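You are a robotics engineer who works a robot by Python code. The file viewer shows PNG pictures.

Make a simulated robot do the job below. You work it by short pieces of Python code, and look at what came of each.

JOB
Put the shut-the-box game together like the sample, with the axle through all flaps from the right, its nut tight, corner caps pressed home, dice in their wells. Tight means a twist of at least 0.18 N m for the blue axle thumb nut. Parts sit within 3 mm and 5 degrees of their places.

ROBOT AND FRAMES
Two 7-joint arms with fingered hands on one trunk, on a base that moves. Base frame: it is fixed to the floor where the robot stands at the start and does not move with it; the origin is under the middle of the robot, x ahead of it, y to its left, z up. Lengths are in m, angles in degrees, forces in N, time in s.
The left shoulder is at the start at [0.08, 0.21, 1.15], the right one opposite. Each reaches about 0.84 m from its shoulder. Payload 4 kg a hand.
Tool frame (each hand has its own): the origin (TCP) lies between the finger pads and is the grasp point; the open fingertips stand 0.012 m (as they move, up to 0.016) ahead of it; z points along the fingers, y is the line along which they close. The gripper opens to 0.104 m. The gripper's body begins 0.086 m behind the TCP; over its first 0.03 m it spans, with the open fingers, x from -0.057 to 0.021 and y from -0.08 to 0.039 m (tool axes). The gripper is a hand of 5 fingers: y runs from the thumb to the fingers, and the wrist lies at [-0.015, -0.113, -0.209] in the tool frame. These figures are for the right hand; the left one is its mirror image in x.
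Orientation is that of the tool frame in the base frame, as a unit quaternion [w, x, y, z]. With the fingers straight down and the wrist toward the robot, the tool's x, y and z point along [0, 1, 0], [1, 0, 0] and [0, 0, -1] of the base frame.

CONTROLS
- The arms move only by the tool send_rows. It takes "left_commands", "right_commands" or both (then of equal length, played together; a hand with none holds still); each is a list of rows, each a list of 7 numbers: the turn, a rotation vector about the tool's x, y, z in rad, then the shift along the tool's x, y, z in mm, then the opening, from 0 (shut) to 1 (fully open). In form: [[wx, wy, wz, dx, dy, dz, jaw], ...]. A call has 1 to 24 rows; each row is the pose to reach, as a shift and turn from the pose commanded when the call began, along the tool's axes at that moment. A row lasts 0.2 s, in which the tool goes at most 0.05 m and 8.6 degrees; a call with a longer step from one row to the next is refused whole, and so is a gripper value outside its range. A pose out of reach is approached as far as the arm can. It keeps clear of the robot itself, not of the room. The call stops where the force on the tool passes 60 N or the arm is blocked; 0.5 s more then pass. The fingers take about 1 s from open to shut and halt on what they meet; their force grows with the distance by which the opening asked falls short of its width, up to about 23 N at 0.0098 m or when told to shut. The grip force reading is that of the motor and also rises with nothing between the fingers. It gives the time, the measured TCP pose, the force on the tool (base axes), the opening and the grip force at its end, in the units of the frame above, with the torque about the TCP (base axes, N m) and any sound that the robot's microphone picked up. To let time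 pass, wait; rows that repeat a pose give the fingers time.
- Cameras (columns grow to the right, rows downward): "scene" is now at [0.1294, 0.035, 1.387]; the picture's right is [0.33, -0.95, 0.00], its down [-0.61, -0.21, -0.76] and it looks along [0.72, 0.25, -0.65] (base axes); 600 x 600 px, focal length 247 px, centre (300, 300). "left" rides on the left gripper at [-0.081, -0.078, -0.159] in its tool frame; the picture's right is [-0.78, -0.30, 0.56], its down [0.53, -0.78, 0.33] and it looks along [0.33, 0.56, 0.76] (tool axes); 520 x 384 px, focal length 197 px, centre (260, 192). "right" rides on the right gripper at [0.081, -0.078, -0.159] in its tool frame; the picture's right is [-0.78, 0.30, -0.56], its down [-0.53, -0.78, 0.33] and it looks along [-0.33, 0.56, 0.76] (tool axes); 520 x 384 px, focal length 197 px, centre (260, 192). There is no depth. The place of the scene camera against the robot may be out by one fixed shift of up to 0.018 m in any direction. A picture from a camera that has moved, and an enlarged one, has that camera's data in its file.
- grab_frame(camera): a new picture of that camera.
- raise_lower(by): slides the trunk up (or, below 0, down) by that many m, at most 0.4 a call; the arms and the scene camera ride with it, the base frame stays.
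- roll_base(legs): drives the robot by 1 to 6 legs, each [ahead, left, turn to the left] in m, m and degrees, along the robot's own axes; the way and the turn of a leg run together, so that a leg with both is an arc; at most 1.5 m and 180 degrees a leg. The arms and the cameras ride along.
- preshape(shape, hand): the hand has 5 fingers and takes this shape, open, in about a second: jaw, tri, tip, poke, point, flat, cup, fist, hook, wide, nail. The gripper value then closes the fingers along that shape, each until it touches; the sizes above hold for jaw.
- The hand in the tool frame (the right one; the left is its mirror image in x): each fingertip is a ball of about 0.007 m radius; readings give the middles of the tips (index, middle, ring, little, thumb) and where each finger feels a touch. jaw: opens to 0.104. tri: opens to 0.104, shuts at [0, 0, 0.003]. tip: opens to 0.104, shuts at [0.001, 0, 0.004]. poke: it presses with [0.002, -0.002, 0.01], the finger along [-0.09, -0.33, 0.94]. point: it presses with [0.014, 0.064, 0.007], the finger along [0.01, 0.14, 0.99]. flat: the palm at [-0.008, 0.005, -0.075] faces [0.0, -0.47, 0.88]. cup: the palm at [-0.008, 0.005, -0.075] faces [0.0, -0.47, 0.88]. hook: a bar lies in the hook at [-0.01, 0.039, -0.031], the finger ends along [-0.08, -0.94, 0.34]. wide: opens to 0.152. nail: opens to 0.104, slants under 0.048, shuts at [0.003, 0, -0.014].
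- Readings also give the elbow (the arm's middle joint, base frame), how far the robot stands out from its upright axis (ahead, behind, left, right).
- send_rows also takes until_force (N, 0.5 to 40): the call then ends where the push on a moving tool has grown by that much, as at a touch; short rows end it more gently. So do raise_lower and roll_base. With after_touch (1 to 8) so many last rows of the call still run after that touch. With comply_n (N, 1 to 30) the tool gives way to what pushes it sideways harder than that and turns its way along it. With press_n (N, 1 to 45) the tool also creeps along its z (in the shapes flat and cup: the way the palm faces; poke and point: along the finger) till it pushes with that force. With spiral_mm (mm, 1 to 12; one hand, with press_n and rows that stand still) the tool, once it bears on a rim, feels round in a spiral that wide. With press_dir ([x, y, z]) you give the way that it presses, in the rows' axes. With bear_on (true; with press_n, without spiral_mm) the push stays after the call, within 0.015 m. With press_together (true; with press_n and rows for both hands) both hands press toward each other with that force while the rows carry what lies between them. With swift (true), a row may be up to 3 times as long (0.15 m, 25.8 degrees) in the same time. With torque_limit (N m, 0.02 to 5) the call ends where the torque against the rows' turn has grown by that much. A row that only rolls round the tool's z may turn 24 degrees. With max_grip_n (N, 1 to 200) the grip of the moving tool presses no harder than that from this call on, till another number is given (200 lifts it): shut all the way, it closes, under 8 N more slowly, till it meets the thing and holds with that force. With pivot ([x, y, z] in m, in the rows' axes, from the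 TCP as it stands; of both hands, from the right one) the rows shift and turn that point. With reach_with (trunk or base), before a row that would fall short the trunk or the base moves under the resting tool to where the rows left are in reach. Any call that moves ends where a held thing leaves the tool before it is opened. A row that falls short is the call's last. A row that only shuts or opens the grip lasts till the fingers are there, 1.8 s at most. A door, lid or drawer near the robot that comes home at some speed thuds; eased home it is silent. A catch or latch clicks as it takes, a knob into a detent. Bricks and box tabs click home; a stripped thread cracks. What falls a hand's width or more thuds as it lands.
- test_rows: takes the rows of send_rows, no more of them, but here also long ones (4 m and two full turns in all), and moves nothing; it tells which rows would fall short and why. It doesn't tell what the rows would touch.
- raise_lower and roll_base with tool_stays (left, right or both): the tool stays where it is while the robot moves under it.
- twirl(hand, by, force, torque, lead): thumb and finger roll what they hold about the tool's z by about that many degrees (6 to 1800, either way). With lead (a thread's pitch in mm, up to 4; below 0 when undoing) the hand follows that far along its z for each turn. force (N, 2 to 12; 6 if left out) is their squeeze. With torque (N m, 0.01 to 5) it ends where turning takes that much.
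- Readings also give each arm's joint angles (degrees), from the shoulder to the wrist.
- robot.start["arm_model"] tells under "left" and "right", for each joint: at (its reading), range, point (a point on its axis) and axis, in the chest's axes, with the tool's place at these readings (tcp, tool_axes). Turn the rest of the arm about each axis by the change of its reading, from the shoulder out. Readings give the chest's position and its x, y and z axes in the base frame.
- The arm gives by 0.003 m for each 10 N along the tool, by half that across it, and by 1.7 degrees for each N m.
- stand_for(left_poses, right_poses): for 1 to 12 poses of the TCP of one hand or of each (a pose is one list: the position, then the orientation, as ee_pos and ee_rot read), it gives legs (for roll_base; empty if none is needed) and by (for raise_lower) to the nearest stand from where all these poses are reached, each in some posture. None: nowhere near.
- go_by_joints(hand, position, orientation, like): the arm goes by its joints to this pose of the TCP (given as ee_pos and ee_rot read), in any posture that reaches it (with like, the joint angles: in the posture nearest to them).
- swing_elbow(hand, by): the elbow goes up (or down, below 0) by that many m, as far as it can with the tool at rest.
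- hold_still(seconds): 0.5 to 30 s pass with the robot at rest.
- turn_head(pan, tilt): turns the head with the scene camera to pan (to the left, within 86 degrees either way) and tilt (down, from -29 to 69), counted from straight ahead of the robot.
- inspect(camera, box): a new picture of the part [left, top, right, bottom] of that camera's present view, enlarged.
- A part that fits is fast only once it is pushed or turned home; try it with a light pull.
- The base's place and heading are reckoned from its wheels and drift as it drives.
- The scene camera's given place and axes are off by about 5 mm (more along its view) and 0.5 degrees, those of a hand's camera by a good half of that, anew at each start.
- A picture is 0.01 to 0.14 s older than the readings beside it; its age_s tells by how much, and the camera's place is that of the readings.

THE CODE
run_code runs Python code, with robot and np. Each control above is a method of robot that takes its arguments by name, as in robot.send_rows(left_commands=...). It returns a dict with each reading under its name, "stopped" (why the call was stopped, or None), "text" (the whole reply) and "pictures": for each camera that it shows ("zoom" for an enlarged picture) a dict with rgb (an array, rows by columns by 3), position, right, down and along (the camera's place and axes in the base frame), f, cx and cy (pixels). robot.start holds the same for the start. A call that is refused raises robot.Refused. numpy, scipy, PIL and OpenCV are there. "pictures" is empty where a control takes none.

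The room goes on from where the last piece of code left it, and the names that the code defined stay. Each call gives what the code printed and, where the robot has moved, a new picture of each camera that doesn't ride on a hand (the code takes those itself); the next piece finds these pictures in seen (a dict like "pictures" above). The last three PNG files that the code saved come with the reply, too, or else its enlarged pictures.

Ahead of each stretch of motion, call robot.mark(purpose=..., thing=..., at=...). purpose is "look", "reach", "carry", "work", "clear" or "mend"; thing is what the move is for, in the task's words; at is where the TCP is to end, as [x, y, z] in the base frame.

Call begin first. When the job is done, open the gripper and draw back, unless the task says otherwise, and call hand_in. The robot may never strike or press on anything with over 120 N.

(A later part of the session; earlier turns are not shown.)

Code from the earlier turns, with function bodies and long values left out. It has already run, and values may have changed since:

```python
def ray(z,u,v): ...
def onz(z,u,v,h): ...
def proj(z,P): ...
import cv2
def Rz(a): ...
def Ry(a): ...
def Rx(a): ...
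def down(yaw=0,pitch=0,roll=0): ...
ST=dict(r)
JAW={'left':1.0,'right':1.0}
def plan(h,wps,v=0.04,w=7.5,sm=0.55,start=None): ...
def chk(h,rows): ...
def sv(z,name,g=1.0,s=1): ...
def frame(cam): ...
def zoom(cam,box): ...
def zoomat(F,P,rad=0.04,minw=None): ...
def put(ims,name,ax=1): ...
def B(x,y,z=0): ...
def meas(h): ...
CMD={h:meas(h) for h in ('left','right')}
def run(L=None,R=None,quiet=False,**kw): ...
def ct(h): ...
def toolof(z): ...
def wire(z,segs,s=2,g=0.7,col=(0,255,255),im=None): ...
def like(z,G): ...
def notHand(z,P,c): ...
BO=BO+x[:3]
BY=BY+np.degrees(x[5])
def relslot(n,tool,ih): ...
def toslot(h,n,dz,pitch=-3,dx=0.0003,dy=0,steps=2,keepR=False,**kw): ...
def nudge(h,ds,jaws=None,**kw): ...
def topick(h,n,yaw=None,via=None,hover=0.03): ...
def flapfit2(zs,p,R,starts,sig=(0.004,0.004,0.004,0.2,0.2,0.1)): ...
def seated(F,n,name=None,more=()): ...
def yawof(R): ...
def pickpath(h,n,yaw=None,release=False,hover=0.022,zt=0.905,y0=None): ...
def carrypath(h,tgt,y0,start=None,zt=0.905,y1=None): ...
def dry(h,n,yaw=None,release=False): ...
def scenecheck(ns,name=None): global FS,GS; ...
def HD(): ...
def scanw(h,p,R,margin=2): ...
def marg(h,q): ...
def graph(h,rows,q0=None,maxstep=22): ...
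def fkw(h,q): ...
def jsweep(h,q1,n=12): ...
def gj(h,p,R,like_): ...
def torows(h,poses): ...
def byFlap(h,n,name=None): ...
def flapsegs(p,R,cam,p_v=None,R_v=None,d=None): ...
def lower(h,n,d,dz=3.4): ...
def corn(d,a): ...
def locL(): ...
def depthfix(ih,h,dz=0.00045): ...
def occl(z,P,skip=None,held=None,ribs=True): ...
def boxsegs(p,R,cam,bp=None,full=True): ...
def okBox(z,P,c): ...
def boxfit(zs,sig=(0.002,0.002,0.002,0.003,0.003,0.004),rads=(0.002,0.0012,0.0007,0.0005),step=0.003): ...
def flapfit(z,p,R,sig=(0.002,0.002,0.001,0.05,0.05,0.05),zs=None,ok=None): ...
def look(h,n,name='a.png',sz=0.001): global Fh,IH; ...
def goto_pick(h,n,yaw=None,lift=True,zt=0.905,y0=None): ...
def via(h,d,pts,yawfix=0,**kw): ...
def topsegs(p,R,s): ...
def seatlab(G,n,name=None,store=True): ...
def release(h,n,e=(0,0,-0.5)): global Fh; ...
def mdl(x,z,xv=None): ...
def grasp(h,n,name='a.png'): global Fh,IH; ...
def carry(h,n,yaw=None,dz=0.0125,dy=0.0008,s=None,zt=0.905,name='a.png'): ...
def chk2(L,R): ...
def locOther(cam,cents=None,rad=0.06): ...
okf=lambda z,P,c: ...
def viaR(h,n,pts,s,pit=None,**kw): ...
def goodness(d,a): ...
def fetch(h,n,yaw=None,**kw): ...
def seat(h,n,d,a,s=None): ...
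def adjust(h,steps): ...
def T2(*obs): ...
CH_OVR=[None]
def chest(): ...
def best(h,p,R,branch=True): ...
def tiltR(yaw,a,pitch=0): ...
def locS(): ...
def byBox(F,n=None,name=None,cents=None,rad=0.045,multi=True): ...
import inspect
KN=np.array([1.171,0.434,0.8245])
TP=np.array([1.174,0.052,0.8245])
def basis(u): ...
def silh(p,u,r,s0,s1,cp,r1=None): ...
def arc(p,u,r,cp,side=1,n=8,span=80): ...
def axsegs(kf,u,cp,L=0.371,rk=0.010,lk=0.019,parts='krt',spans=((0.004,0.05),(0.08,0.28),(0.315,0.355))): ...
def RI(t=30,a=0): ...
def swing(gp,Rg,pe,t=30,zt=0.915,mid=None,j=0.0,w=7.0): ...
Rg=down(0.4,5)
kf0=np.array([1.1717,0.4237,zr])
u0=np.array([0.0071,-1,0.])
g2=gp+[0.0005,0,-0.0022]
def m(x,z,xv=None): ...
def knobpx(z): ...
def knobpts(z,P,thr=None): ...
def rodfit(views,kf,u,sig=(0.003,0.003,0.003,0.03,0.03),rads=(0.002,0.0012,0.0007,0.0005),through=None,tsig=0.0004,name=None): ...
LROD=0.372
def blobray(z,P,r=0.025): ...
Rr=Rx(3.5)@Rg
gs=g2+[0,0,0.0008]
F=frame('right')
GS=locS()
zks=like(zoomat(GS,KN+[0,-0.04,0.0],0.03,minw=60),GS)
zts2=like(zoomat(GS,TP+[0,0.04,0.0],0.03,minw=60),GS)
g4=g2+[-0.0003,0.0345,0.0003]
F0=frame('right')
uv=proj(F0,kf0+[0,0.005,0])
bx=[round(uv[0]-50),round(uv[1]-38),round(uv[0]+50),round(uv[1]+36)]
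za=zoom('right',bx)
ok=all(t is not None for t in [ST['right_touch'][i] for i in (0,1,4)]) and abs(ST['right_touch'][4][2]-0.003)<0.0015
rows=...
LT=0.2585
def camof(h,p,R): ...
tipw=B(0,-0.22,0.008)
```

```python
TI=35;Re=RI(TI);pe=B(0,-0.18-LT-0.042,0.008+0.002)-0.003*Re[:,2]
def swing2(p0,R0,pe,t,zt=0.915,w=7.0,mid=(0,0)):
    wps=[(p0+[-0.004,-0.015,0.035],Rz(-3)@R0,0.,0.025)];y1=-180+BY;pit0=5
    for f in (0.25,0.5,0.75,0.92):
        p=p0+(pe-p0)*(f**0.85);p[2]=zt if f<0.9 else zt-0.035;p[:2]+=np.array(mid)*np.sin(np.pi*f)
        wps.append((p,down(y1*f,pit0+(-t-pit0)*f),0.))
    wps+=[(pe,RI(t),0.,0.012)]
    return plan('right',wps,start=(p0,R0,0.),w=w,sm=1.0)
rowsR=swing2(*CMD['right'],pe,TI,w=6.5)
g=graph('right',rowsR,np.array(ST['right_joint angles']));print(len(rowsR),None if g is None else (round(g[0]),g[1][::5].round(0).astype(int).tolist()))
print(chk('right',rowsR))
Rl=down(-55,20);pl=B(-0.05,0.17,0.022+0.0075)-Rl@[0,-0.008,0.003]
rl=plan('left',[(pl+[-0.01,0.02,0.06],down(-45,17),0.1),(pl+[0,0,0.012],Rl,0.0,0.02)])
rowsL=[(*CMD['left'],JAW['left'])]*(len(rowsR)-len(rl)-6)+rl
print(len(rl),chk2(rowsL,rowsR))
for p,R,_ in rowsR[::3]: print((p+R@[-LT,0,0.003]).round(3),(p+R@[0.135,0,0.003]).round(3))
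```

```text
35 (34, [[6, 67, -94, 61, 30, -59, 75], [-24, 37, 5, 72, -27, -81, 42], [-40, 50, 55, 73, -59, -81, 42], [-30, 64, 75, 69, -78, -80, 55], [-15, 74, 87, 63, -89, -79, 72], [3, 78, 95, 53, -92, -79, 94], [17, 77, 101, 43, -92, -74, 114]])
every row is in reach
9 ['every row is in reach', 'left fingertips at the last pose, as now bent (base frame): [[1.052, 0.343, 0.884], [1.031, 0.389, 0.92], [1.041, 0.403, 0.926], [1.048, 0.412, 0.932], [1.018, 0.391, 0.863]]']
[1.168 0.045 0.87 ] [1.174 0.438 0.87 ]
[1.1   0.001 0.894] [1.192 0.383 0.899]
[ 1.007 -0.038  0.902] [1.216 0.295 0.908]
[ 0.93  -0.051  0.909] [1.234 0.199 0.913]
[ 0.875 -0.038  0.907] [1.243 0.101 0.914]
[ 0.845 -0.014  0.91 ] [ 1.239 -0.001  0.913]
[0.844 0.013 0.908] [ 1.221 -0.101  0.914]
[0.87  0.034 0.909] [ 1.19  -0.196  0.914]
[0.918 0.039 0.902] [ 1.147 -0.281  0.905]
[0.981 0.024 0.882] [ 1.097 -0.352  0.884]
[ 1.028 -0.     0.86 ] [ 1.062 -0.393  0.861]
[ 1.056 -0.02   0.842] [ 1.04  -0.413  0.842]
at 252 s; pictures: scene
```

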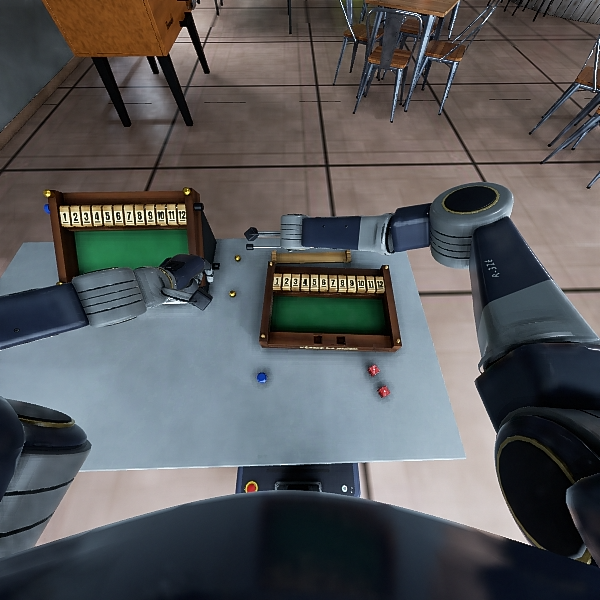

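```python
rowsR=swing2(*CMD['right'],pe,TI,w=6.5,mid=(0,-0.025),zt=0.92)
rowsL=[(*CMD['left'],JAW['left'])]*(len(rowsR)-len(rl)-6)+rl
c=chk2(rowsL,rowsR);print(len(rowsR),c[0])
if 'every' in c[0]:
    r=run(L=rowsL,R=rowsR+rowsR[-1:]*2)
    FL=frame('left');sv(FL,'a.png',0.8,2);FR=frame('right');sv(FR,'b.png',0.8,1.5)
```

```text
35 every row is in reach
left p [1.0353 0.3675 0.8773] err [1.  0.9 0. ] [-0.01  0.26 -0.05] F [0.2, 0.8, -0.1] T [-0.02, -0.01, -0.02] w 0.0002 g 6.2 q [  50   76 -126   94   22    0   49]
right p [ 1.0416 -0.2799  0.8413] err [-1.9  0.3 -1.4] [ 0.    0.08 -0.12] F [0.7, 0.8, -1.9] T [0.0, 0.04, 0.01] w 0.0026 g 10.4 q [ 62  70 -90  39  77 -77 161]
   None ['clock: 261.2', 'left_mean force: [-0.44, -0.02, 0.07]', 'right_mean force: [0.03, 0.07, -1.01]', 'right_touch: [[0.0087, 0.0024, -0.0001], [-0.0092, 0.0033, 0.0045], -, -, [0.0005, -0.0032, 0.0024]]', "left joints allow a turn about the tool's z of: [290.0, -150.0]", "right joints allow a turn about the tool's z of: [40.0, -140.0]"]
at 263 s; pictures: scene, a.png, b.png
```

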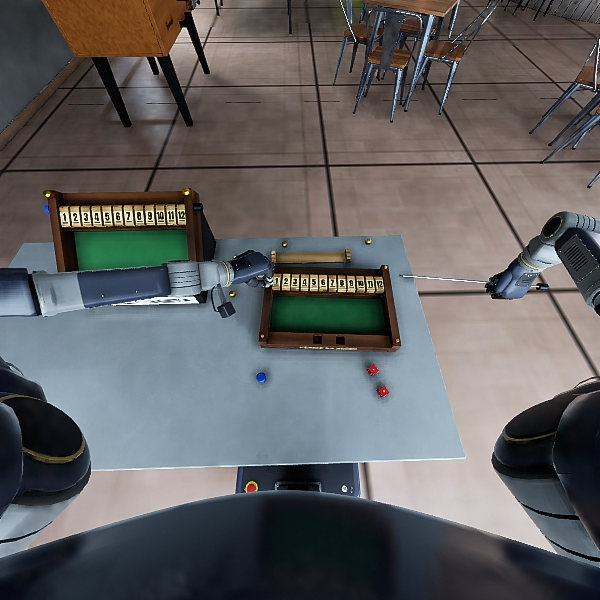

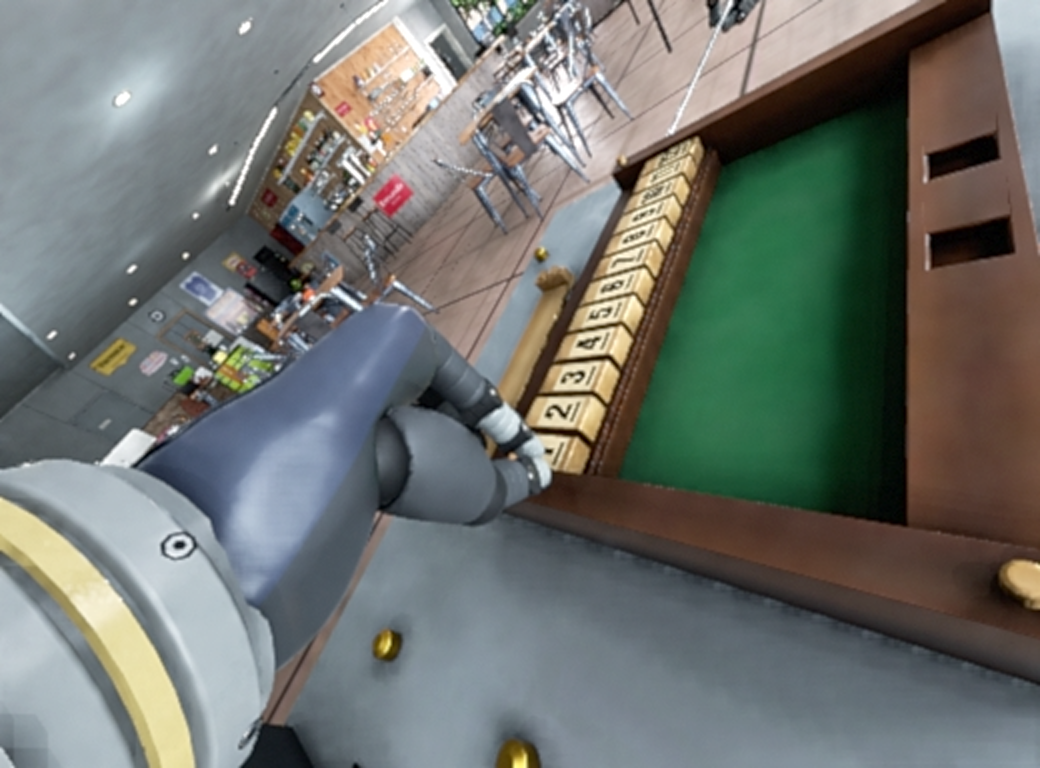

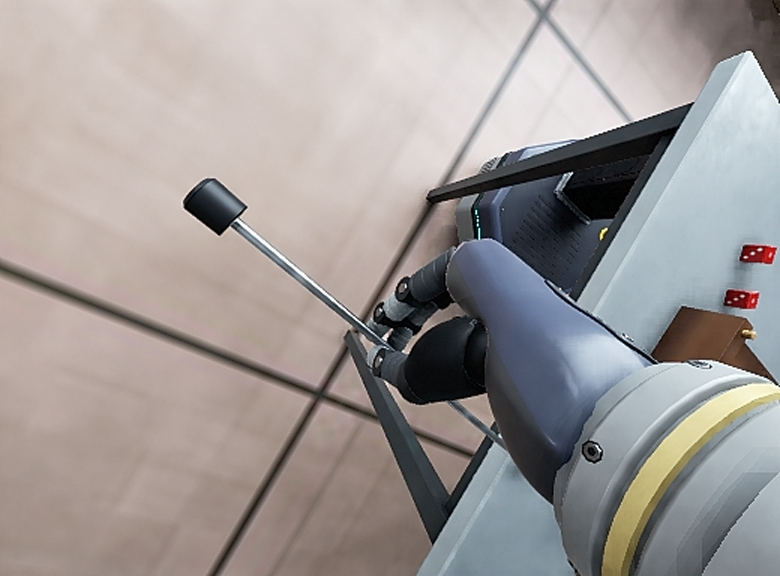

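```python
GS=locS();GL=byBox(FL,cents=[(-0.018,0.09,0),(-0.018,-0.1,0),(-0.16,0.16,0.02),(-0.12,-0.16,0.02)],rad=0.06)
print(toolof(GL)[0])
zs1=like(zoom('scene',[385,245,455,315]),GS);zs2=like(zoom('scene',[480,250,560,330]),GS)
zl1=like(zoom('left',[300,10,390,76]),GL)
put([zs1['rgb'],zs2['rgb']],'a.png');sv(zl1,'b.png',0.9,2)
print(np.array(ST['right_fingertips'])[[0,1,4]])
```

```text
by box scene [-0.1 -0.8 -0.1] [0.05 0.02 0.04] 1709 1307 0.068
by box left [-0.4 -0.2 -0.5] [-0.09 -0.02 -0.03] 969 696 0.085
[1.0359 0.367  0.8762]
[[ 0.0093  0.007   0.0032]
 [-0.0106  0.0076  0.0044]
 [ 0.0002 -0.0081  0.0026]]
at 269 s; pictures: a.png, b.png
```

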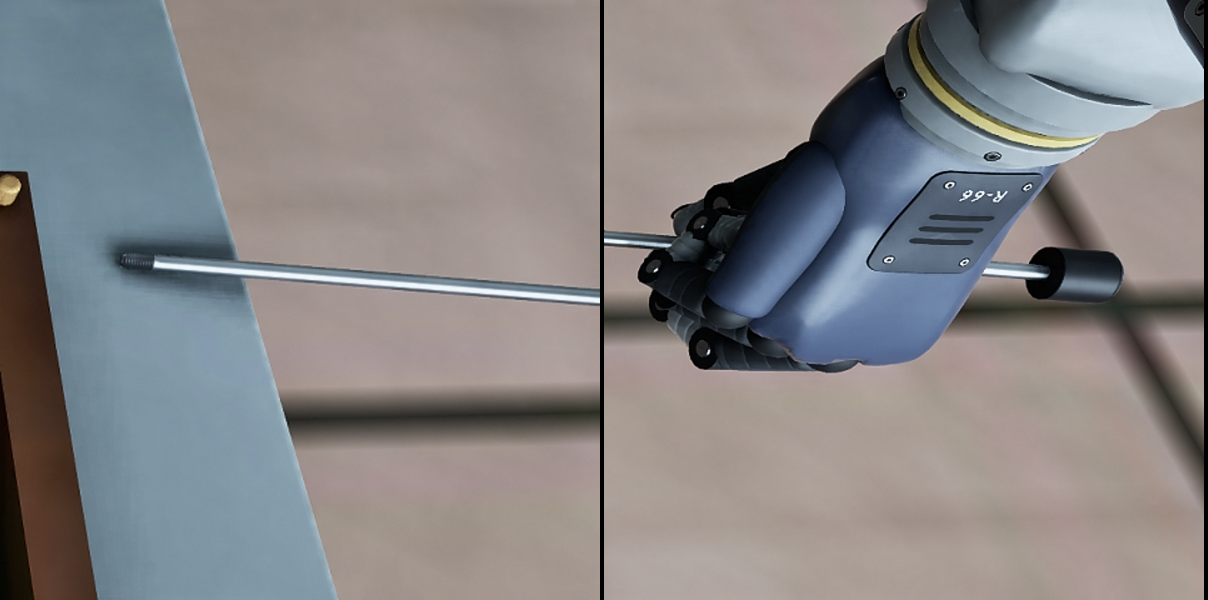

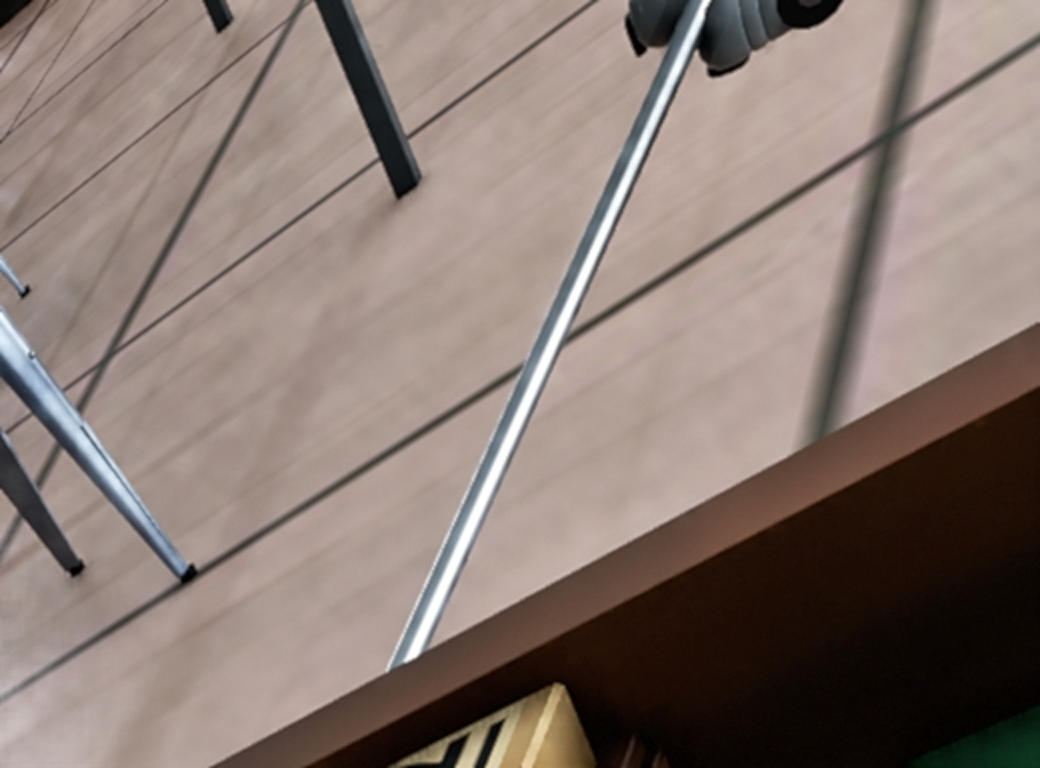

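```python
tvR=toolof(FR);gpt=tvR[0]+tvR[1]@[0,0,0.0023]
tip=onz(zs1,121,261,0.8034);th=onz(zs1,153,262,0.805);print(tip,th,gpt,np.linalg.norm(tip-gpt))
u1=(tip-gpt)/np.linalg.norm(tip-gpt);kf1=tip-LROD*u1
zs3=like(zoom('scene',[440,255,500,315]),GS)
kf,u=rodfit([(zs1,((0.24,0.355),),'rt'),(zs3,((0.17,0.25),),'r'),(zs2,((0.004,0.012),),'kf'),(zl1,((0.15,0.31),),'r')],kf1,u1,name='a.png',sig=(0.003,0.003,0.003,0.02,0.02))
print('knob',kf,'tip',kf+LROD*u,u,'grip in tool',tvR[1].T@(kf+u*((tvR[0]-kf)@u)-tvR[0]),(tvR[0]-kf)@u,'dir in tool',tvR[1].T@u)
for s in (0.05,):
    pr=kf+(LROD-s)*u;print(pr)
    for a_ in (0,10,20,30):
        for pit in (0,10,20):
            Rl=tiltR(-10,-a_,pit);print(a_,pit,best('left',pr-0.003*Rl[:,2],Rl),best('left',B(0,-0.18-0.06,0.008),tiltR(BY,-a_,pit)))
```

```text
[ 1.0986 -0.0314  0.8034] [ 1.0969 -0.0422  0.805 ] [ 1.0433 -0.2788  0.8386] 0.2559513845330926
rod 377 297 0.046 [0.13 0.18 0.19 0.74 0.96]
knob [ 1.0211 -0.3942  0.8532] tip [ 1.1071 -0.0376  0.7916] [ 0.2313  0.9587 -0.1656] grip in tool [ 0.0023 -0.0014  0.0093] 0.11759781761292347 dir in tool [-0.97   -0.0518  0.2376]
[ 1.0956 -0.0855  0.7998]
0 0 None None
0 10 None None
0 20 None None
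10 0 None None
10 10 None None
10 20 None None
20 0 None (3, array([-54,  65,   8,   5, -38, -36,  78]))
20 10 None (13, array([-58,  58,   8,  15, -53, -36,  88]))
20 20 None (14, array([-60,  54,   5,  16, -70, -36, 104]))
30 0 None (19, array([-53,  55,   7,  21, -26, -32,  72]))
30 10 None (24, array([-57,  50,  10,  26, -46, -28,  85]))
30 20 None (24, array([-58,  47,   7,  26, -71, -26, 108]))
at 269 s; pictures: none, as the robot has not moved
```

```python
print('u in tool',tvR[1].T@u1)
GPt=np.array([0,0,0.0025])
p0,R0=CMD['right'];g0=p0+R0@GPt
def atg(g,R): return (g-R@GPt,R,0.0)
R1=R0@Ry(14.0)
rows1=plan('right',[atg(g0,R1)],w=2.0,sm=0.8)
print(len(rows1),chk('right',rows1))
for t in (60,70,80,90):
    print(t,[best('right',B(0,-0.18-s,0.008),RI(t),False) for s in (0.29,0.2,0.14)])
for t in (70,80,90):
    R2=R0@Ry(12)@Rx(-(t-35)) 
    print((R2[:,2]).round(2),(R0@Ry(12)@Rx((t-35)))[:,2].round(2))
```

```text
u in tool [-0.9771 -0.055   0.2057]
9 every row is in reach
60 [(47, array([ 13,  66, 100,  61, -48, -67,  93])), (45, array([ -7,  62, 102,  77, -40, -70,  97])), (44, array([-20,  58, 103,  85, -36, -70, 103]))]
70 [(46, array([ 14,  62, 101,  64, -32, -69,  84])), (44, array([ -8,  54, 101,  80, -21, -71,  92])), (44, array([-24,  47, 101,  88, -14, -71, 102]))]
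80 [(51, array([ 54,  24,  -1,  64,  37, -64, 120])), (50, array([  9,  15,  45,  80,  25, -65, 122])), (51, array([-32,  19,  85,  88,  18, -64, 121]))]
90 [(55, array([ 48,  22,  12,  61,  46, -60, 105])), (59, array([ 11,  11,  43,  77,  41, -56, 112])), (55, array([-42,  11,  92,  85,  36, -53, 114]))]
[-0.02 -0.17 -0.99] [ 0.92 -0.22 -0.33]
[-0.19 -0.14 -0.97] [ 0.97 -0.2  -0.16]
[-0.36 -0.1  -0.93] [ 0.98 -0.17  0.01]
at 269 s; pictures: scene
```

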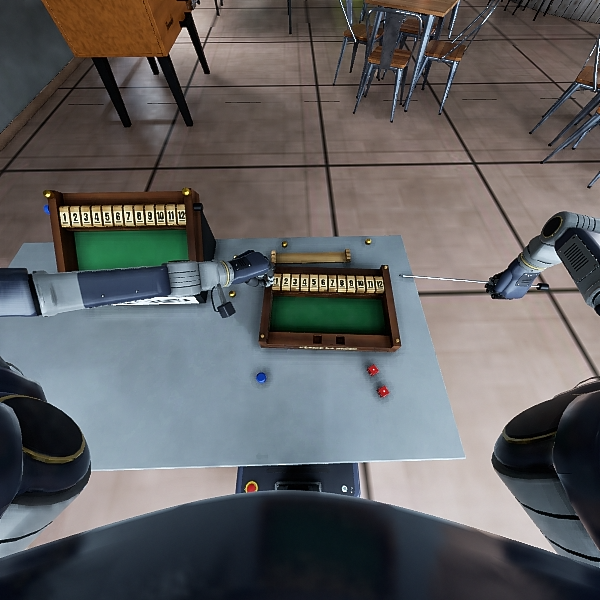

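```python
robot.mark(purpose='mend',thing='axle',at=[float(v) for v in rows1[-1][0]])
r=run(R=rows1+rows1[-1:])
print(np.array(ST['right_fingertips'])[[0,1,4]])
FR=frame('right');sv(FR,'b.png',0.8,1.5)
zs1=like(zoom('scene',[385,245,455,315]),GS);zs2=like(zoom('scene',[480,250,560,330]),GS);put([zs1['rgb'],zs2['rgb']],'a.png')
```

```text
right p [ 1.0421 -0.2798  0.8411] err [-1.5 -0.2 -1.5] [ 0.08  0.03 -0.05] F [0.0, 0.0, -0.9] T [0.0, -0.03, -0.03] w 0.0 g 10.4 q [ 58  55 -58  48  33 -86 173]
   None ['clock: 271.5', 'right_touch: [[0.0072, 0.0032, -0.0024], -, -, -, -]', "right joints allow a turn about the tool's z of: [50.0, -180.0]"]
[[ 0.0082  0.0054  0.0032]
 [-0.0087  0.0034  0.0025]
 [-0.0001 -0.0043  0.0022]]
at 273 s; pictures: scene, b.png, a.png
```

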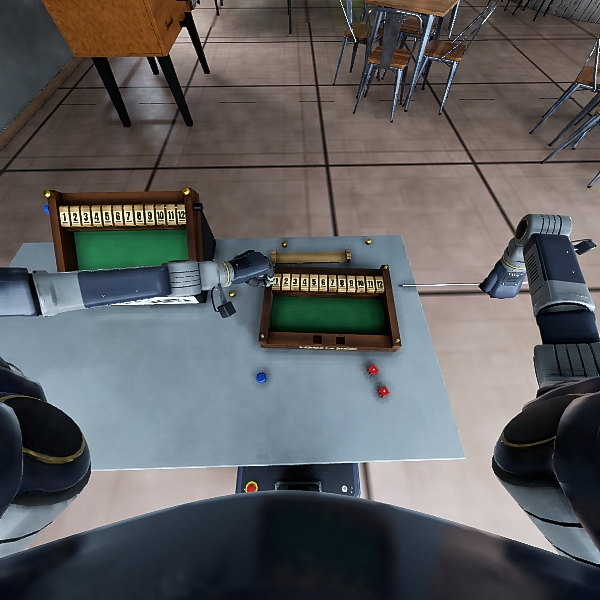

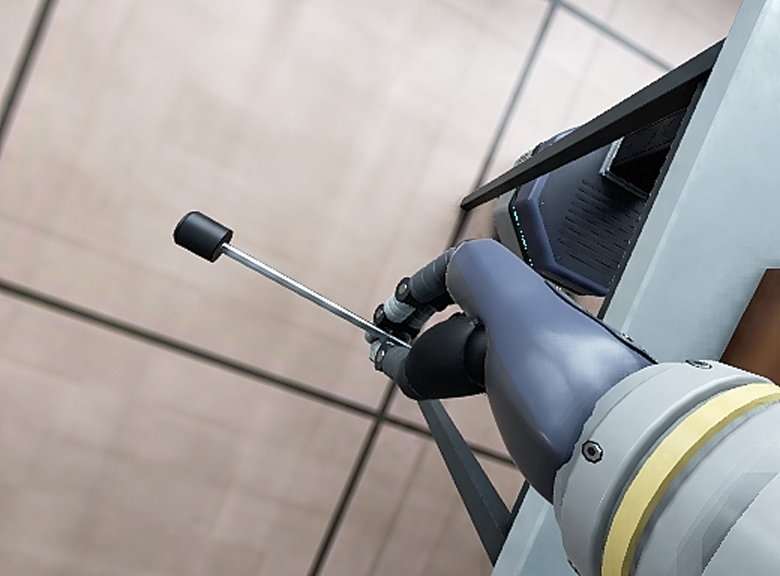

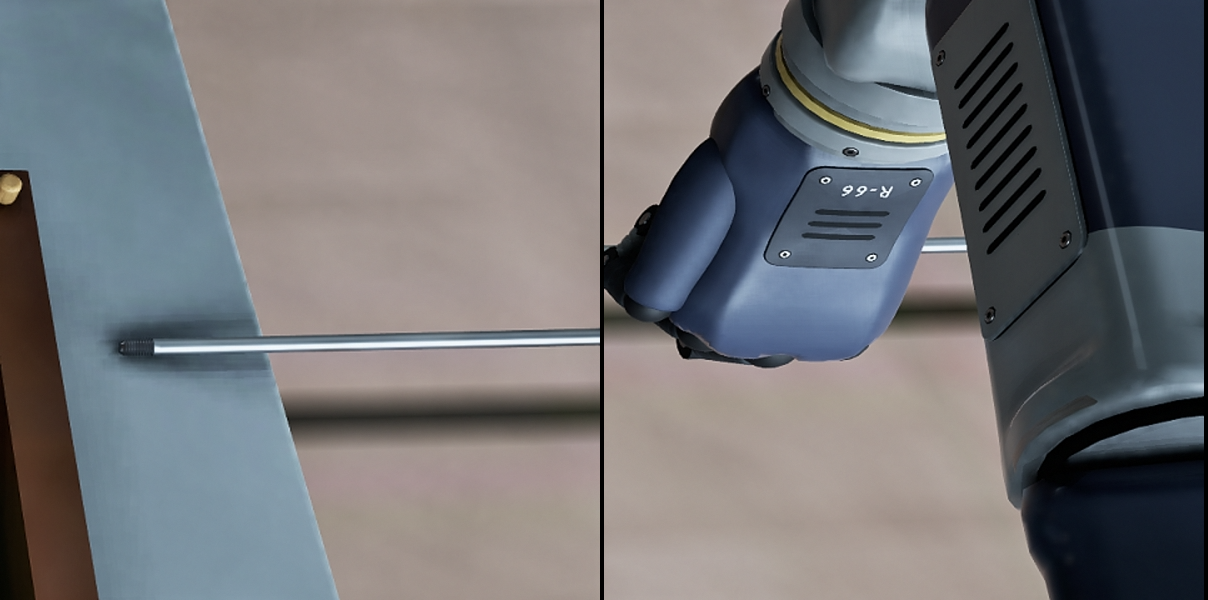

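```python
tvR=toolof(FR);g=tvR[0]+tvR[1]@[0,0.002,-0.004]
z=zoomat(FR,g,0.035);sv(z,'a.png',0.55,2)
zl1=like(zoom('left',[320,0,407,64]),GL);sv(zl1,'b.png',0.7,2)
print(ST['right_touch'],ST['right_joint angles'])
tip=onz(zs1,121,348,0.8034);print('tip',tip,Rz(BY).T@(tip-BO),'in tool',tvR[1].T@(tip-tvR[0]))
```

```text
[[0.0072, 0.0032, -0.0024], None, None, None, None] [58.0, 55.1, -58.3, 48.5, 32.9, -86.3, 172.6]
tip [ 1.0614 -0.0236  0.8034] [ 0.0022 -0.2233 -0.0268] in tool [-0.2577  0.0173 -0.0298]
at 273 s; pictures: a.png, b.png
```

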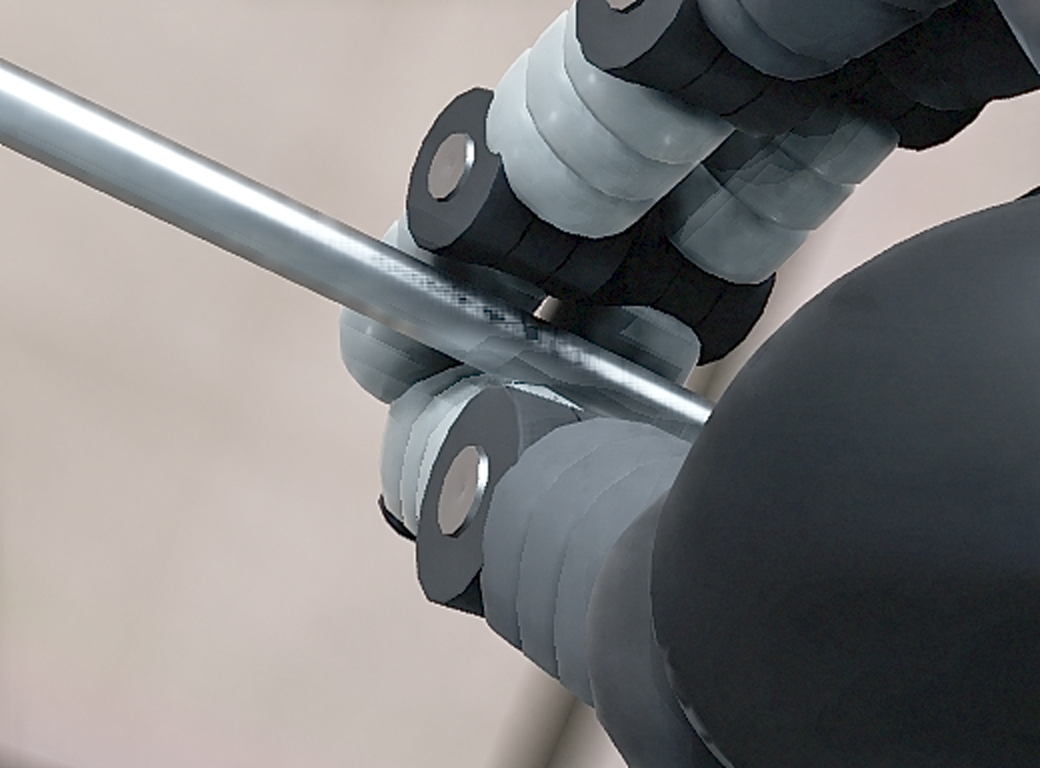

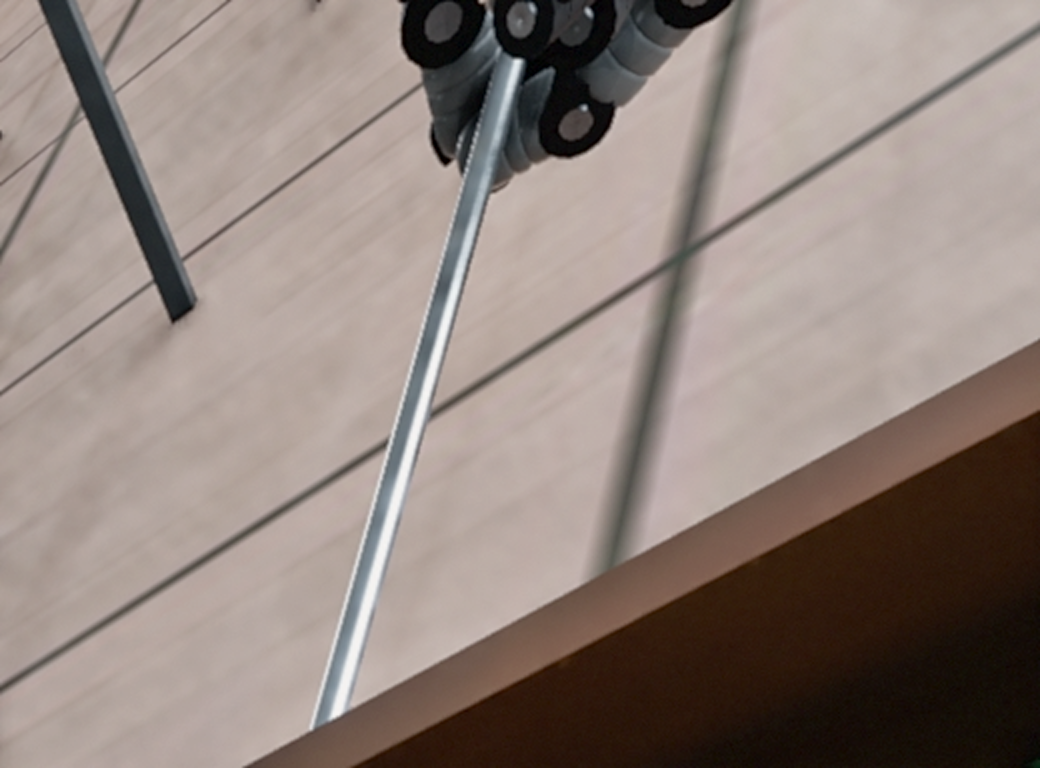

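```python
def knobtool(name=None):
    """knob face centre and rod direction in the right tool frame, by the right camera and the cradle point"""
    global KT,UT
    F=frame('right');tv=toolof(F);k=tv[0]+tv[1]@KT;u=tv[1]@UT
    zk=zoomat(F,k-0.005*u,0.035);zm=zoomat(F,k+0.07*u,0.035)
    o=blobray(zk,k-0.011*u,0.03);p,dv=ray(*o)
    return F,tv,zk,zm,tv[1].T@(p-tv[0]),tv[1].T@dv
CR=np.array([0.008,0.002,-0.005]);tt=tvR[1].T@(tip-tvR[0]);UT=(tt-CR)/np.linalg.norm(tt-CR);KT=tt-LROD*UT;print(KT,UT)
F,tv,zk,zm,cp_,dv=knobtool();kc=KT-0.011*UT;d_=kc-cp_;print('miss',(d_-(d_@dv)*dv)*1000,dv);dv0=dv
put([wire(z,axsegs(tv[0]+tv[1]@KT,tv[1]@UT,z['position'],rk=0.0098,spans=((0.004,0.1),)),s=1) for z in (zk,zm)],'a.png')
p0,R0=CMD['right'];ey=Rz(BY)[:,1]
rows=plan('right',[(p0+0.038*ey,R0,0.,0.007),(p0+0.0495*ey,R0,0.,0.003)],sm=0.8);print(len(rows),chk('right',rows))
print(ST['text'])
```

```text
[ 0.1121 -0.004   0.0047] [-0.994   0.0574 -0.0929]
miss [ 2.0164 -1.1827  0.0504] [0.2065 0.3904 0.8972]
11 every row is in reach
clock: 271.5
left_ee_pos: [1.0353, 0.3661, 0.8764]
left_ee_rot: [0.165, 0.939, 0.296, 0.05]
left_ft_force: [0.4, 0.0, 0.3]
left_wrist_torque: [-0.01, 0.0, -0.02]
left_gripper_width: 0.0002
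left_grasp_force: 6.3
left_shape: tip
left_fingertips: [[-0.0014, 0.0031, 0.0045], [0.0091, -0.0032, -0.0576], [0.0248, -0.0042, -0.0636], [0.037, -0.0066, -0.069], [0.0017, -0.0054, 0.0029]]
left_joint angles: [50.4, 76.3, -125.5, 94.2, 21.5, -0.1, 49.3]
left_elbow: [0.8154, 0.7408, 1.1925]
right_ee_pos: [1.0421, -0.2798, 0.8411]
right_ee_rot: [0.121, -0.624, 0.713, -0.296]
right_ft_force: [0.0, 0.0, -0.9]
right_wrist_torque: [0.0, -0.03, -0.03]
right_gripper_width: 0.0
right_grasp_force: 10.4
right_shape: tri
right_fingertips: [[0.0082, 0.0054, 0.0032], [-0.0087, 0.0034, 0.0025], [-0.0248, -0.0073, -0.0584], [-0.0363, -0.0081, -0.0638], [-0.0001, -0.0043, 0.0022]]
right_touch: [[0.0072, 0.0032, -0.0024], -, -, -, -]
right_joint angles: [58.0, 55.1, -58.3, 48.5, 32.9, -86.3, 172.6]
right_elbow: [0.7315, -0.1285, 1.0729]
right joints allow a turn about the tool's z of: [50.0, -180.0]
trunk travel left (down, up): [-0.629, 0.211]
robot x, y, heading: [0.5479, 0.2982, -1.1]
stands out: [0.531, 0.27, 0.519, 0.589]
chest position: [0.5538, 0.299, 1.2533]
chest axes: [[0.9998, -0.0199, -0.0027], [0.0199, 0.9998, 0.0007], [0.0027, -0.0007, 1.0]]
head pan, tilt: [-0.1, 61.9]
at 273 s; pictures: scene, a.png
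```

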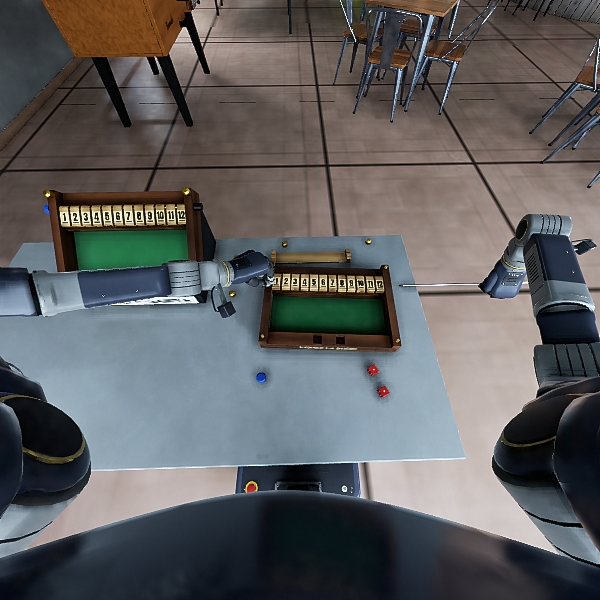

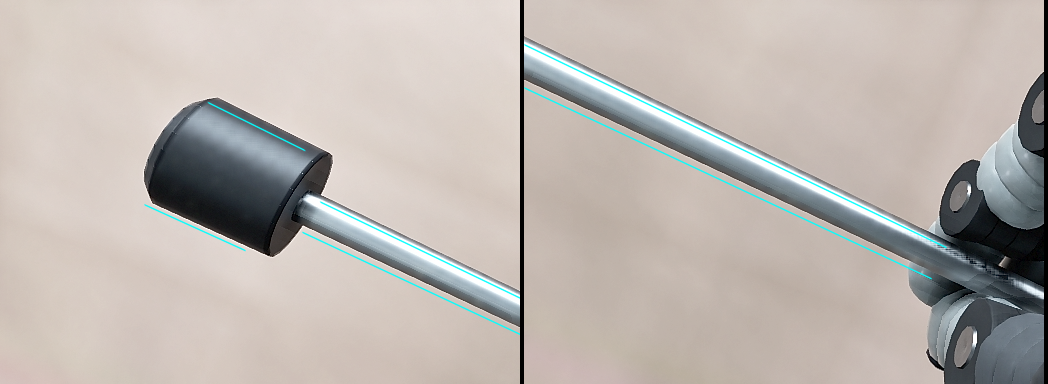

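```python
CR=np.array([0.008,0.003,-0.007])
def bx_(P): return Rz(BY).T@(np.array(P)-BO)
p0,R0=CMD['right'];pm=meas('right')[0];c0=0.5*(pm+tvR[0])+R0@CR;print('cradle box',bx_(c0),'tip',bx_(tip))
uu=bx_(tip)-bx_(c0);pit=np.degrees(np.arctan2(uu[2],uu[1]));yw=np.degrees(np.arctan2(-uu[0],uu[1]));print(pit,yw,np.linalg.norm(uu))
Rb=Rz(BY);R1=Rb@Rx(-pit+0.5)@Rb.T@R0
c1=B(0,bx_(c0)[1]+0.018,0.008);p1=p0+(c1-R1@CR)-(c0-R0@CR)
rows=plan('right',[(p1,R1,0.,0.004)],w=0.9,sm=1.0);print(len(rows),chk('right',rows))
robot.mark(purpose='carry',thing='axle',at=[float(v) for v in p1])
r=run(R=rows+rows[-1:])
zs1=like(zoom('scene',[385,245,455,315]),GS);zl1=like(zoom('left',[300,10,390,76]),GL);put([zs1['rgb'],zl1['rgb']],'a.png')
FR=frame('right');tvR=toolof(FR);z=zoomat(FR,tvR[0]+tvR[1]@CR,0.035);sv(z,'b.png',0.55,1.5)
```

```text
cradle box [-0.0104 -0.4864  0.0162] tip [ 0.0022 -0.2233 -0.0268]
-9.280949578919621 -2.7475091423006632 0.2669082891849145
13 every row is in reach
right p [ 1.0545 -0.2615  0.8352] err [-0.5 -0.1 -0.4] [ 0.03 -0.06 -0.15] F [0.4, 0.1, -1.1] T [0.0, 0.03, -0.02] w 0.0 g 10.1 q [ 54  57 -53  40  40 -87 167]
   None ['clock: 276.3', "right joints allow a turn about the tool's z of: [20.0, -160.0]"]
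at 279 s; pictures: scene, a.png, b.png
```

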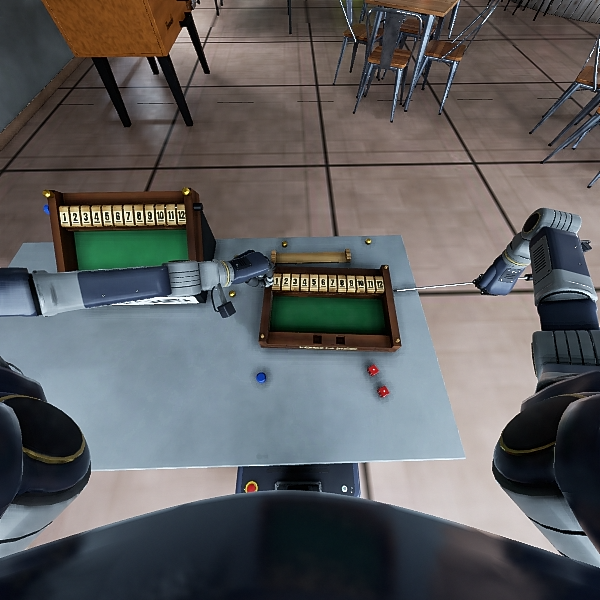

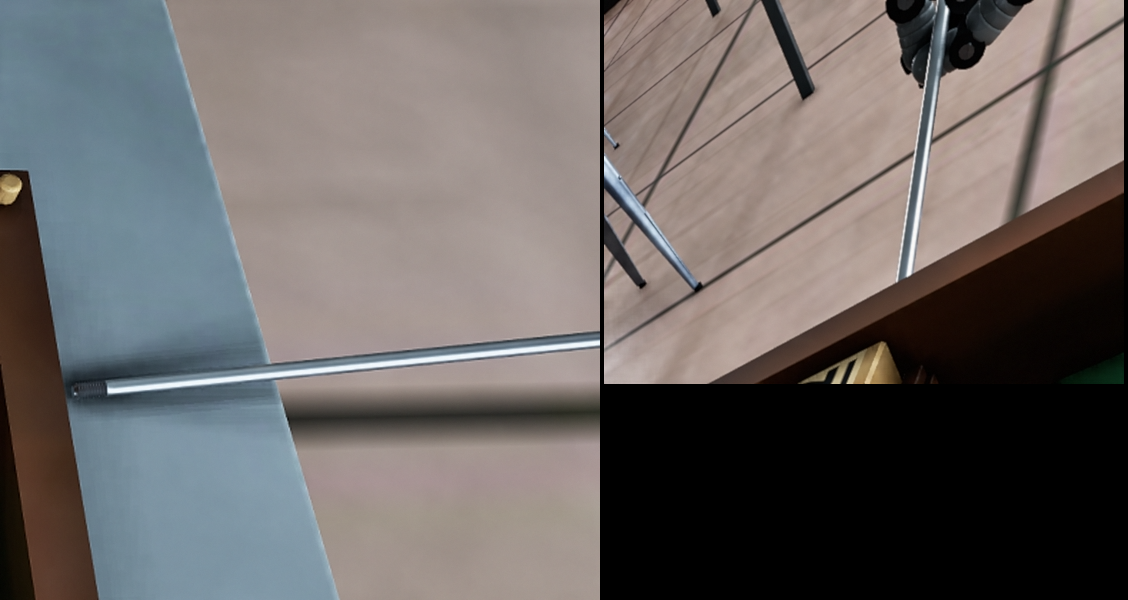

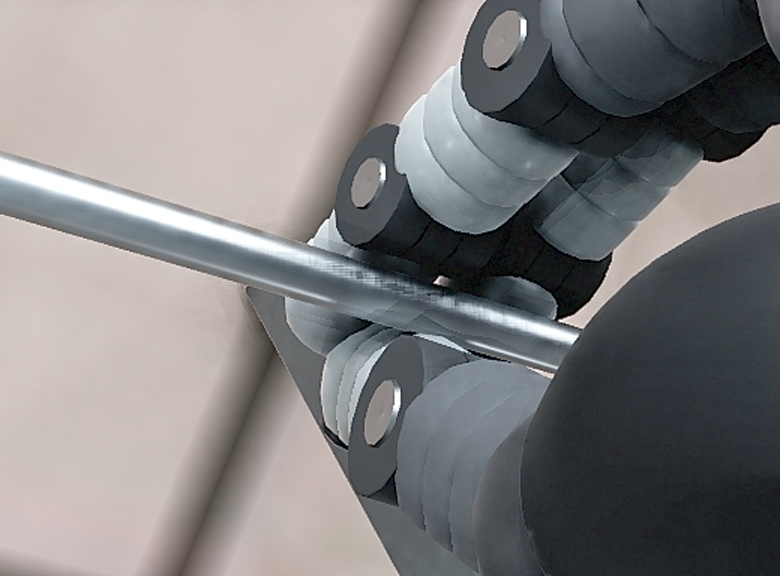

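```python
def rodplane(z,P0,P1,rad=0.006,step=0.002):
    """plane through the camera and the rod's centre line, from both edges; P0,P1 rough points on it"""
    a,b=proj(z,P0),proj(z,P1);d=(b-a)/np.linalg.norm(b-a);nn=np.array([-d[1],d[0]]);f=cv2.GaussianBlur(z['rgb'].astype(np.float32),(0,0),0.8);H,W=f.shape[:2];pts=[]
    for t in np.linspace(0,1,max(6,int(np.linalg.norm(P1-P0)/step))):
        P=P0+t*(P1-P0);c=proj(z,P);u=(P1-P0)/np.linalg.norm(P1-P0);e=silh(P,u,0.003,0,0.001,z['position']);wpx=abs((proj(z,e[0][0])-proj(z,e[1][0]))@nn);rp=rad/0.006*wpx+wpx
        s=np.arange(-rp,rp,0.25);q=c+s[:,None]*nn-0.5
        if q.min()<1 or q[:,0].max()>W-2 or q[:,1].max()>H-2: continue
        v=cv2.remap(f,q[None,:,0].astype(np.float32),q[None,:,1].astype(np.float32),cv2.INTER_LINEAR)[0]
        ch=(v[:,0]-v[:,2])/(v.sum(1)/3+20);g=np.abs(np.gradient(ch))*200+np.minimum(np.linalg.norm(np.gradient(v,axis=0),axis=1),1.5)*0.5
        k=int(round(wpx*4));sc=np.minimum(g[:-k],g[k:])+0.3*(g[:-k]+g[k:]);j=int(sc.argmax());pts.append(c+(s[j]+k/8)*nn)
    pts=np.array(pts);t=(pts-a)@d;o=(pts-a)@nn;w=np.ones(len(t))
    for it in range(8):
        cf=np.polyfit(t,o,1,w=w);e=o-np.polyval(cf,t);w=1/(1+(e/max(0.5,np.median(np.abs(e))*1.5))**2)
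    A,Bq=[a+tt_*d+np.polyval(cf,tt_)*nn for tt_ in (t.min(),t.max())]
    n=np.cross(ray(z,*A)[1],ray(z,*Bq)[1]);n/=np.linalg.norm(n)
    return dict(n=n,c=z['position'],A=A,B=Bq,inl=(int((np.abs(e)<1).sum()),len(e)),z=z)
def planeline(z,A,Bq):
    n=np.cross(ray(z,*A)[1],ray(z,*Bq)[1]);return dict(n=n/np.linalg.norm(n),c=z['position'],A=np.array(A,float),B=np.array(Bq,float),z=z)
def atY(pls,y):
    ey=Rz(BY)[:,1];A=np.array([p['n'] for p in pls]+[ey*10]);b=np.array([p['n']@p['c'] for p in pls]+[10*(ey@BO+y)]);x=np.linalg.lstsq(A,b,rcond=None)[0]
    return bx_(x),((A@x-b)[:-1]*1000).round(2)
ps=planeline(zs1,(110,388),(598,340));pl_=planeline(zl1,(905-604,270),(938-604,40));pr_=planeline(z,(10/1.5,186/1.5),(570/1.5,347/1.5))
for y in (-0.21,-0.35,-0.46): print(y,atY([ps,pl_],y),atY([ps,pr_],y),atY([ps,pl_,pr_],y))
print(bx_(onz(zs1,72,390,0.8034)))
```

```text
-0.21 (array([-0.0121, -0.21  , -0.0335]), array([0., 0.])) (array([-0.0204, -0.21  , -0.0179]), array([ 0., -0.])) (array([-0.0204, -0.21  , -0.0181]), array([ 0.06, -0.05,  0.  ]))
-0.35 (array([-0.0093, -0.35  , -0.0003]), array([-0., -0.])) (array([-0.0082, -0.35  , -0.0024]), array([ 0., -0.])) (array([-0.0082, -0.35  , -0.0024]), array([-0.01,  0.01, -0.  ]))
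-0.46 (array([-0.0071, -0.46  ,  0.0257]), array([ 0., -0.])) (array([ 0.0014, -0.46  ,  0.0098]), array([ 0., -0.])) (array([ 0.0014, -0.46  ,  0.01  ]), array([-0.06,  0.06, -0.  ]))
[-0.0159 -0.2032 -0.0268]
at 279 s; pictures: none, as the robot has not moved
```

```python
for p in (ps,pl_,pr_): print(bx_(p['c']),Rz(BY).T@p['n'])
print(GL['position'],FL['position'],zl1['position'])
```

```text
[-0.4047  0.0687  0.6216] [-0.8738 -0.1284 -0.4691]
[-0.1849  0.216   0.1674] [-0.8707 -0.1296 -0.4745]
[-0.0302 -0.5309  0.1853] [0.9696 0.109  0.219 ]
[0.8983 0.4251 0.9976] [0.8987 0.4254 0.9981] [0.8983 0.4251 0.9976]
at 279 s; pictures: none, as the robot has not moved
```

```python
def turnabout(dpit,dyaw,dt=(0,0,0)):
    p0,R0=CMD['right'];c0=p0+R0@CR;R1=Rb@Rz(dyaw)@Rx(dpit)@Rb.T@R0;return c0+Rb@np.array(dt)-R1@CR,R1
p1,R1=turnabout(7,-3,(0,-0.003,0))
rows=plan('right',[(p1,R1,0.,0.004)],w=0.9,sm=1.0);c=chk('right',rows);print(len(rows),c)
if 'every' in c:
    r=run(R=rows+rows[-1:])
    zs1=like(zoom('scene',[385,245,455,315]),GS);zl1=like(zoom('left',[300,10,390,76]),GL);put([zs1['rgb'],zl1['rgb']],'a.png')
    FR=frame('right');tvR=toolof(FR);z=zoomat(FR,tvR[0]+tvR[1]@CR,0.035);sv(z,'b.png',0.55,1.5)
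```

```text
11 every row is in reach
right p [ 1.0543 -0.2651  0.8355] err [-0.9 -0.8 -1. ] [-0.09  0.11  0.1 ] F [0.5, -0.1, 0.3] T [0.0, -0.03, -0.01] w 0.0 g 10.0 q [ 52  60 -48  32  45 -88 163]
   None ['clock: 283.6', "right joints allow a turn about the tool's z of: [30.0, -280.0]"]
at 286 s; pictures: scene, a.png, b.png
```

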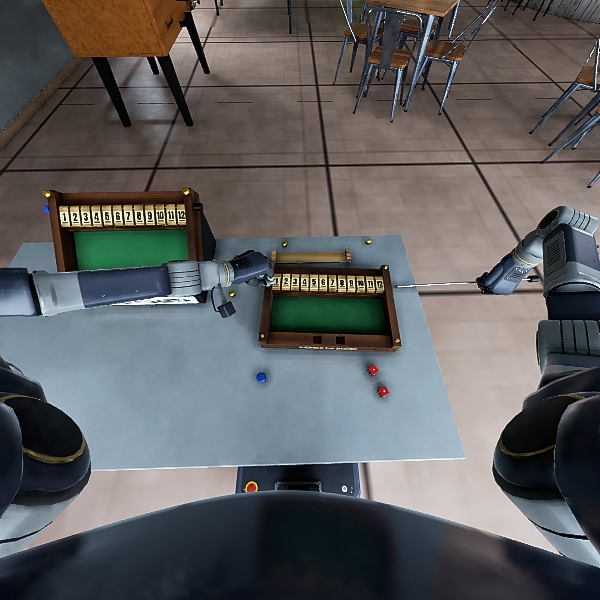

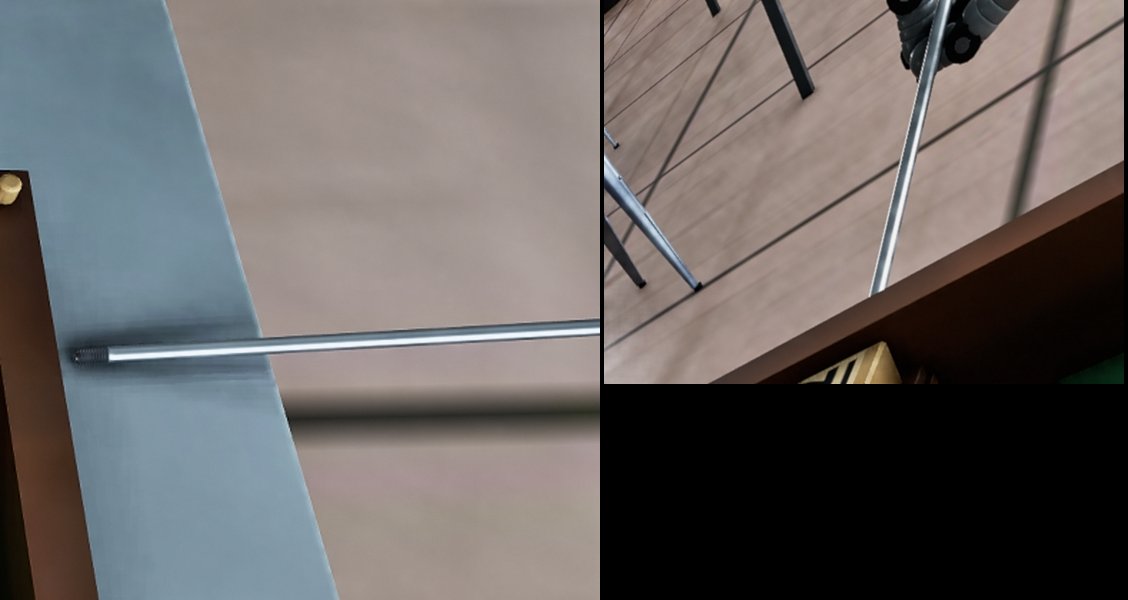

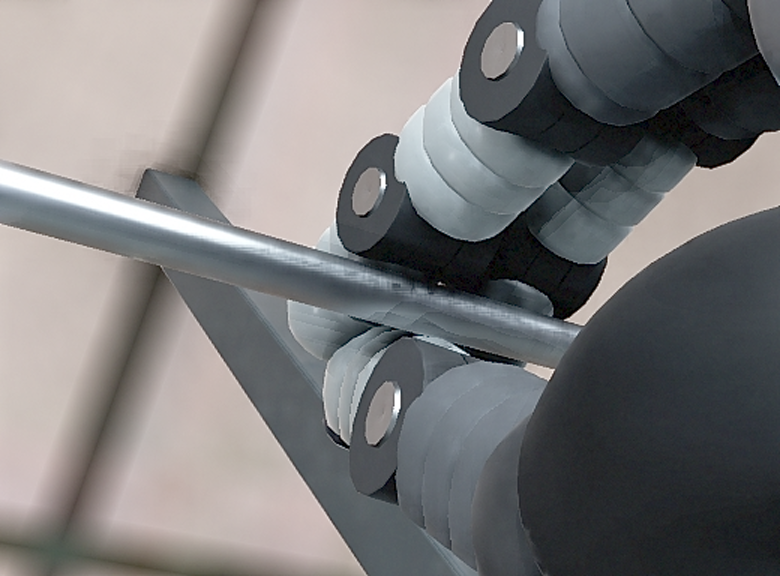

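```python
z2=zoomat(FR,tvR[0]+tvR[1]@CR,0.035);zs1b=like(zoom('scene',[385,245,455,315]),GS)
print(np.abs(cv2.GaussianBlur(z2['rgb'].astype(np.float32)-z['rgb'],(0,0),2)).max(),np.abs(cv2.GaussianBlur(zs1b['rgb'].astype(np.float32)-zs1['rgb'],(0,0),2)).max())
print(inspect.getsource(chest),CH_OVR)
print('tip',bx_(onz(zs1b,74,356,0.8034)))
```

```text
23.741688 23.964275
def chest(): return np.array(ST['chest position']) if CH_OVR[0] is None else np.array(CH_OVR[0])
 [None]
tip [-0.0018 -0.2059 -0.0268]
at 288 s; pictures: 1278_zoom.png, 1279_zoom.png
```

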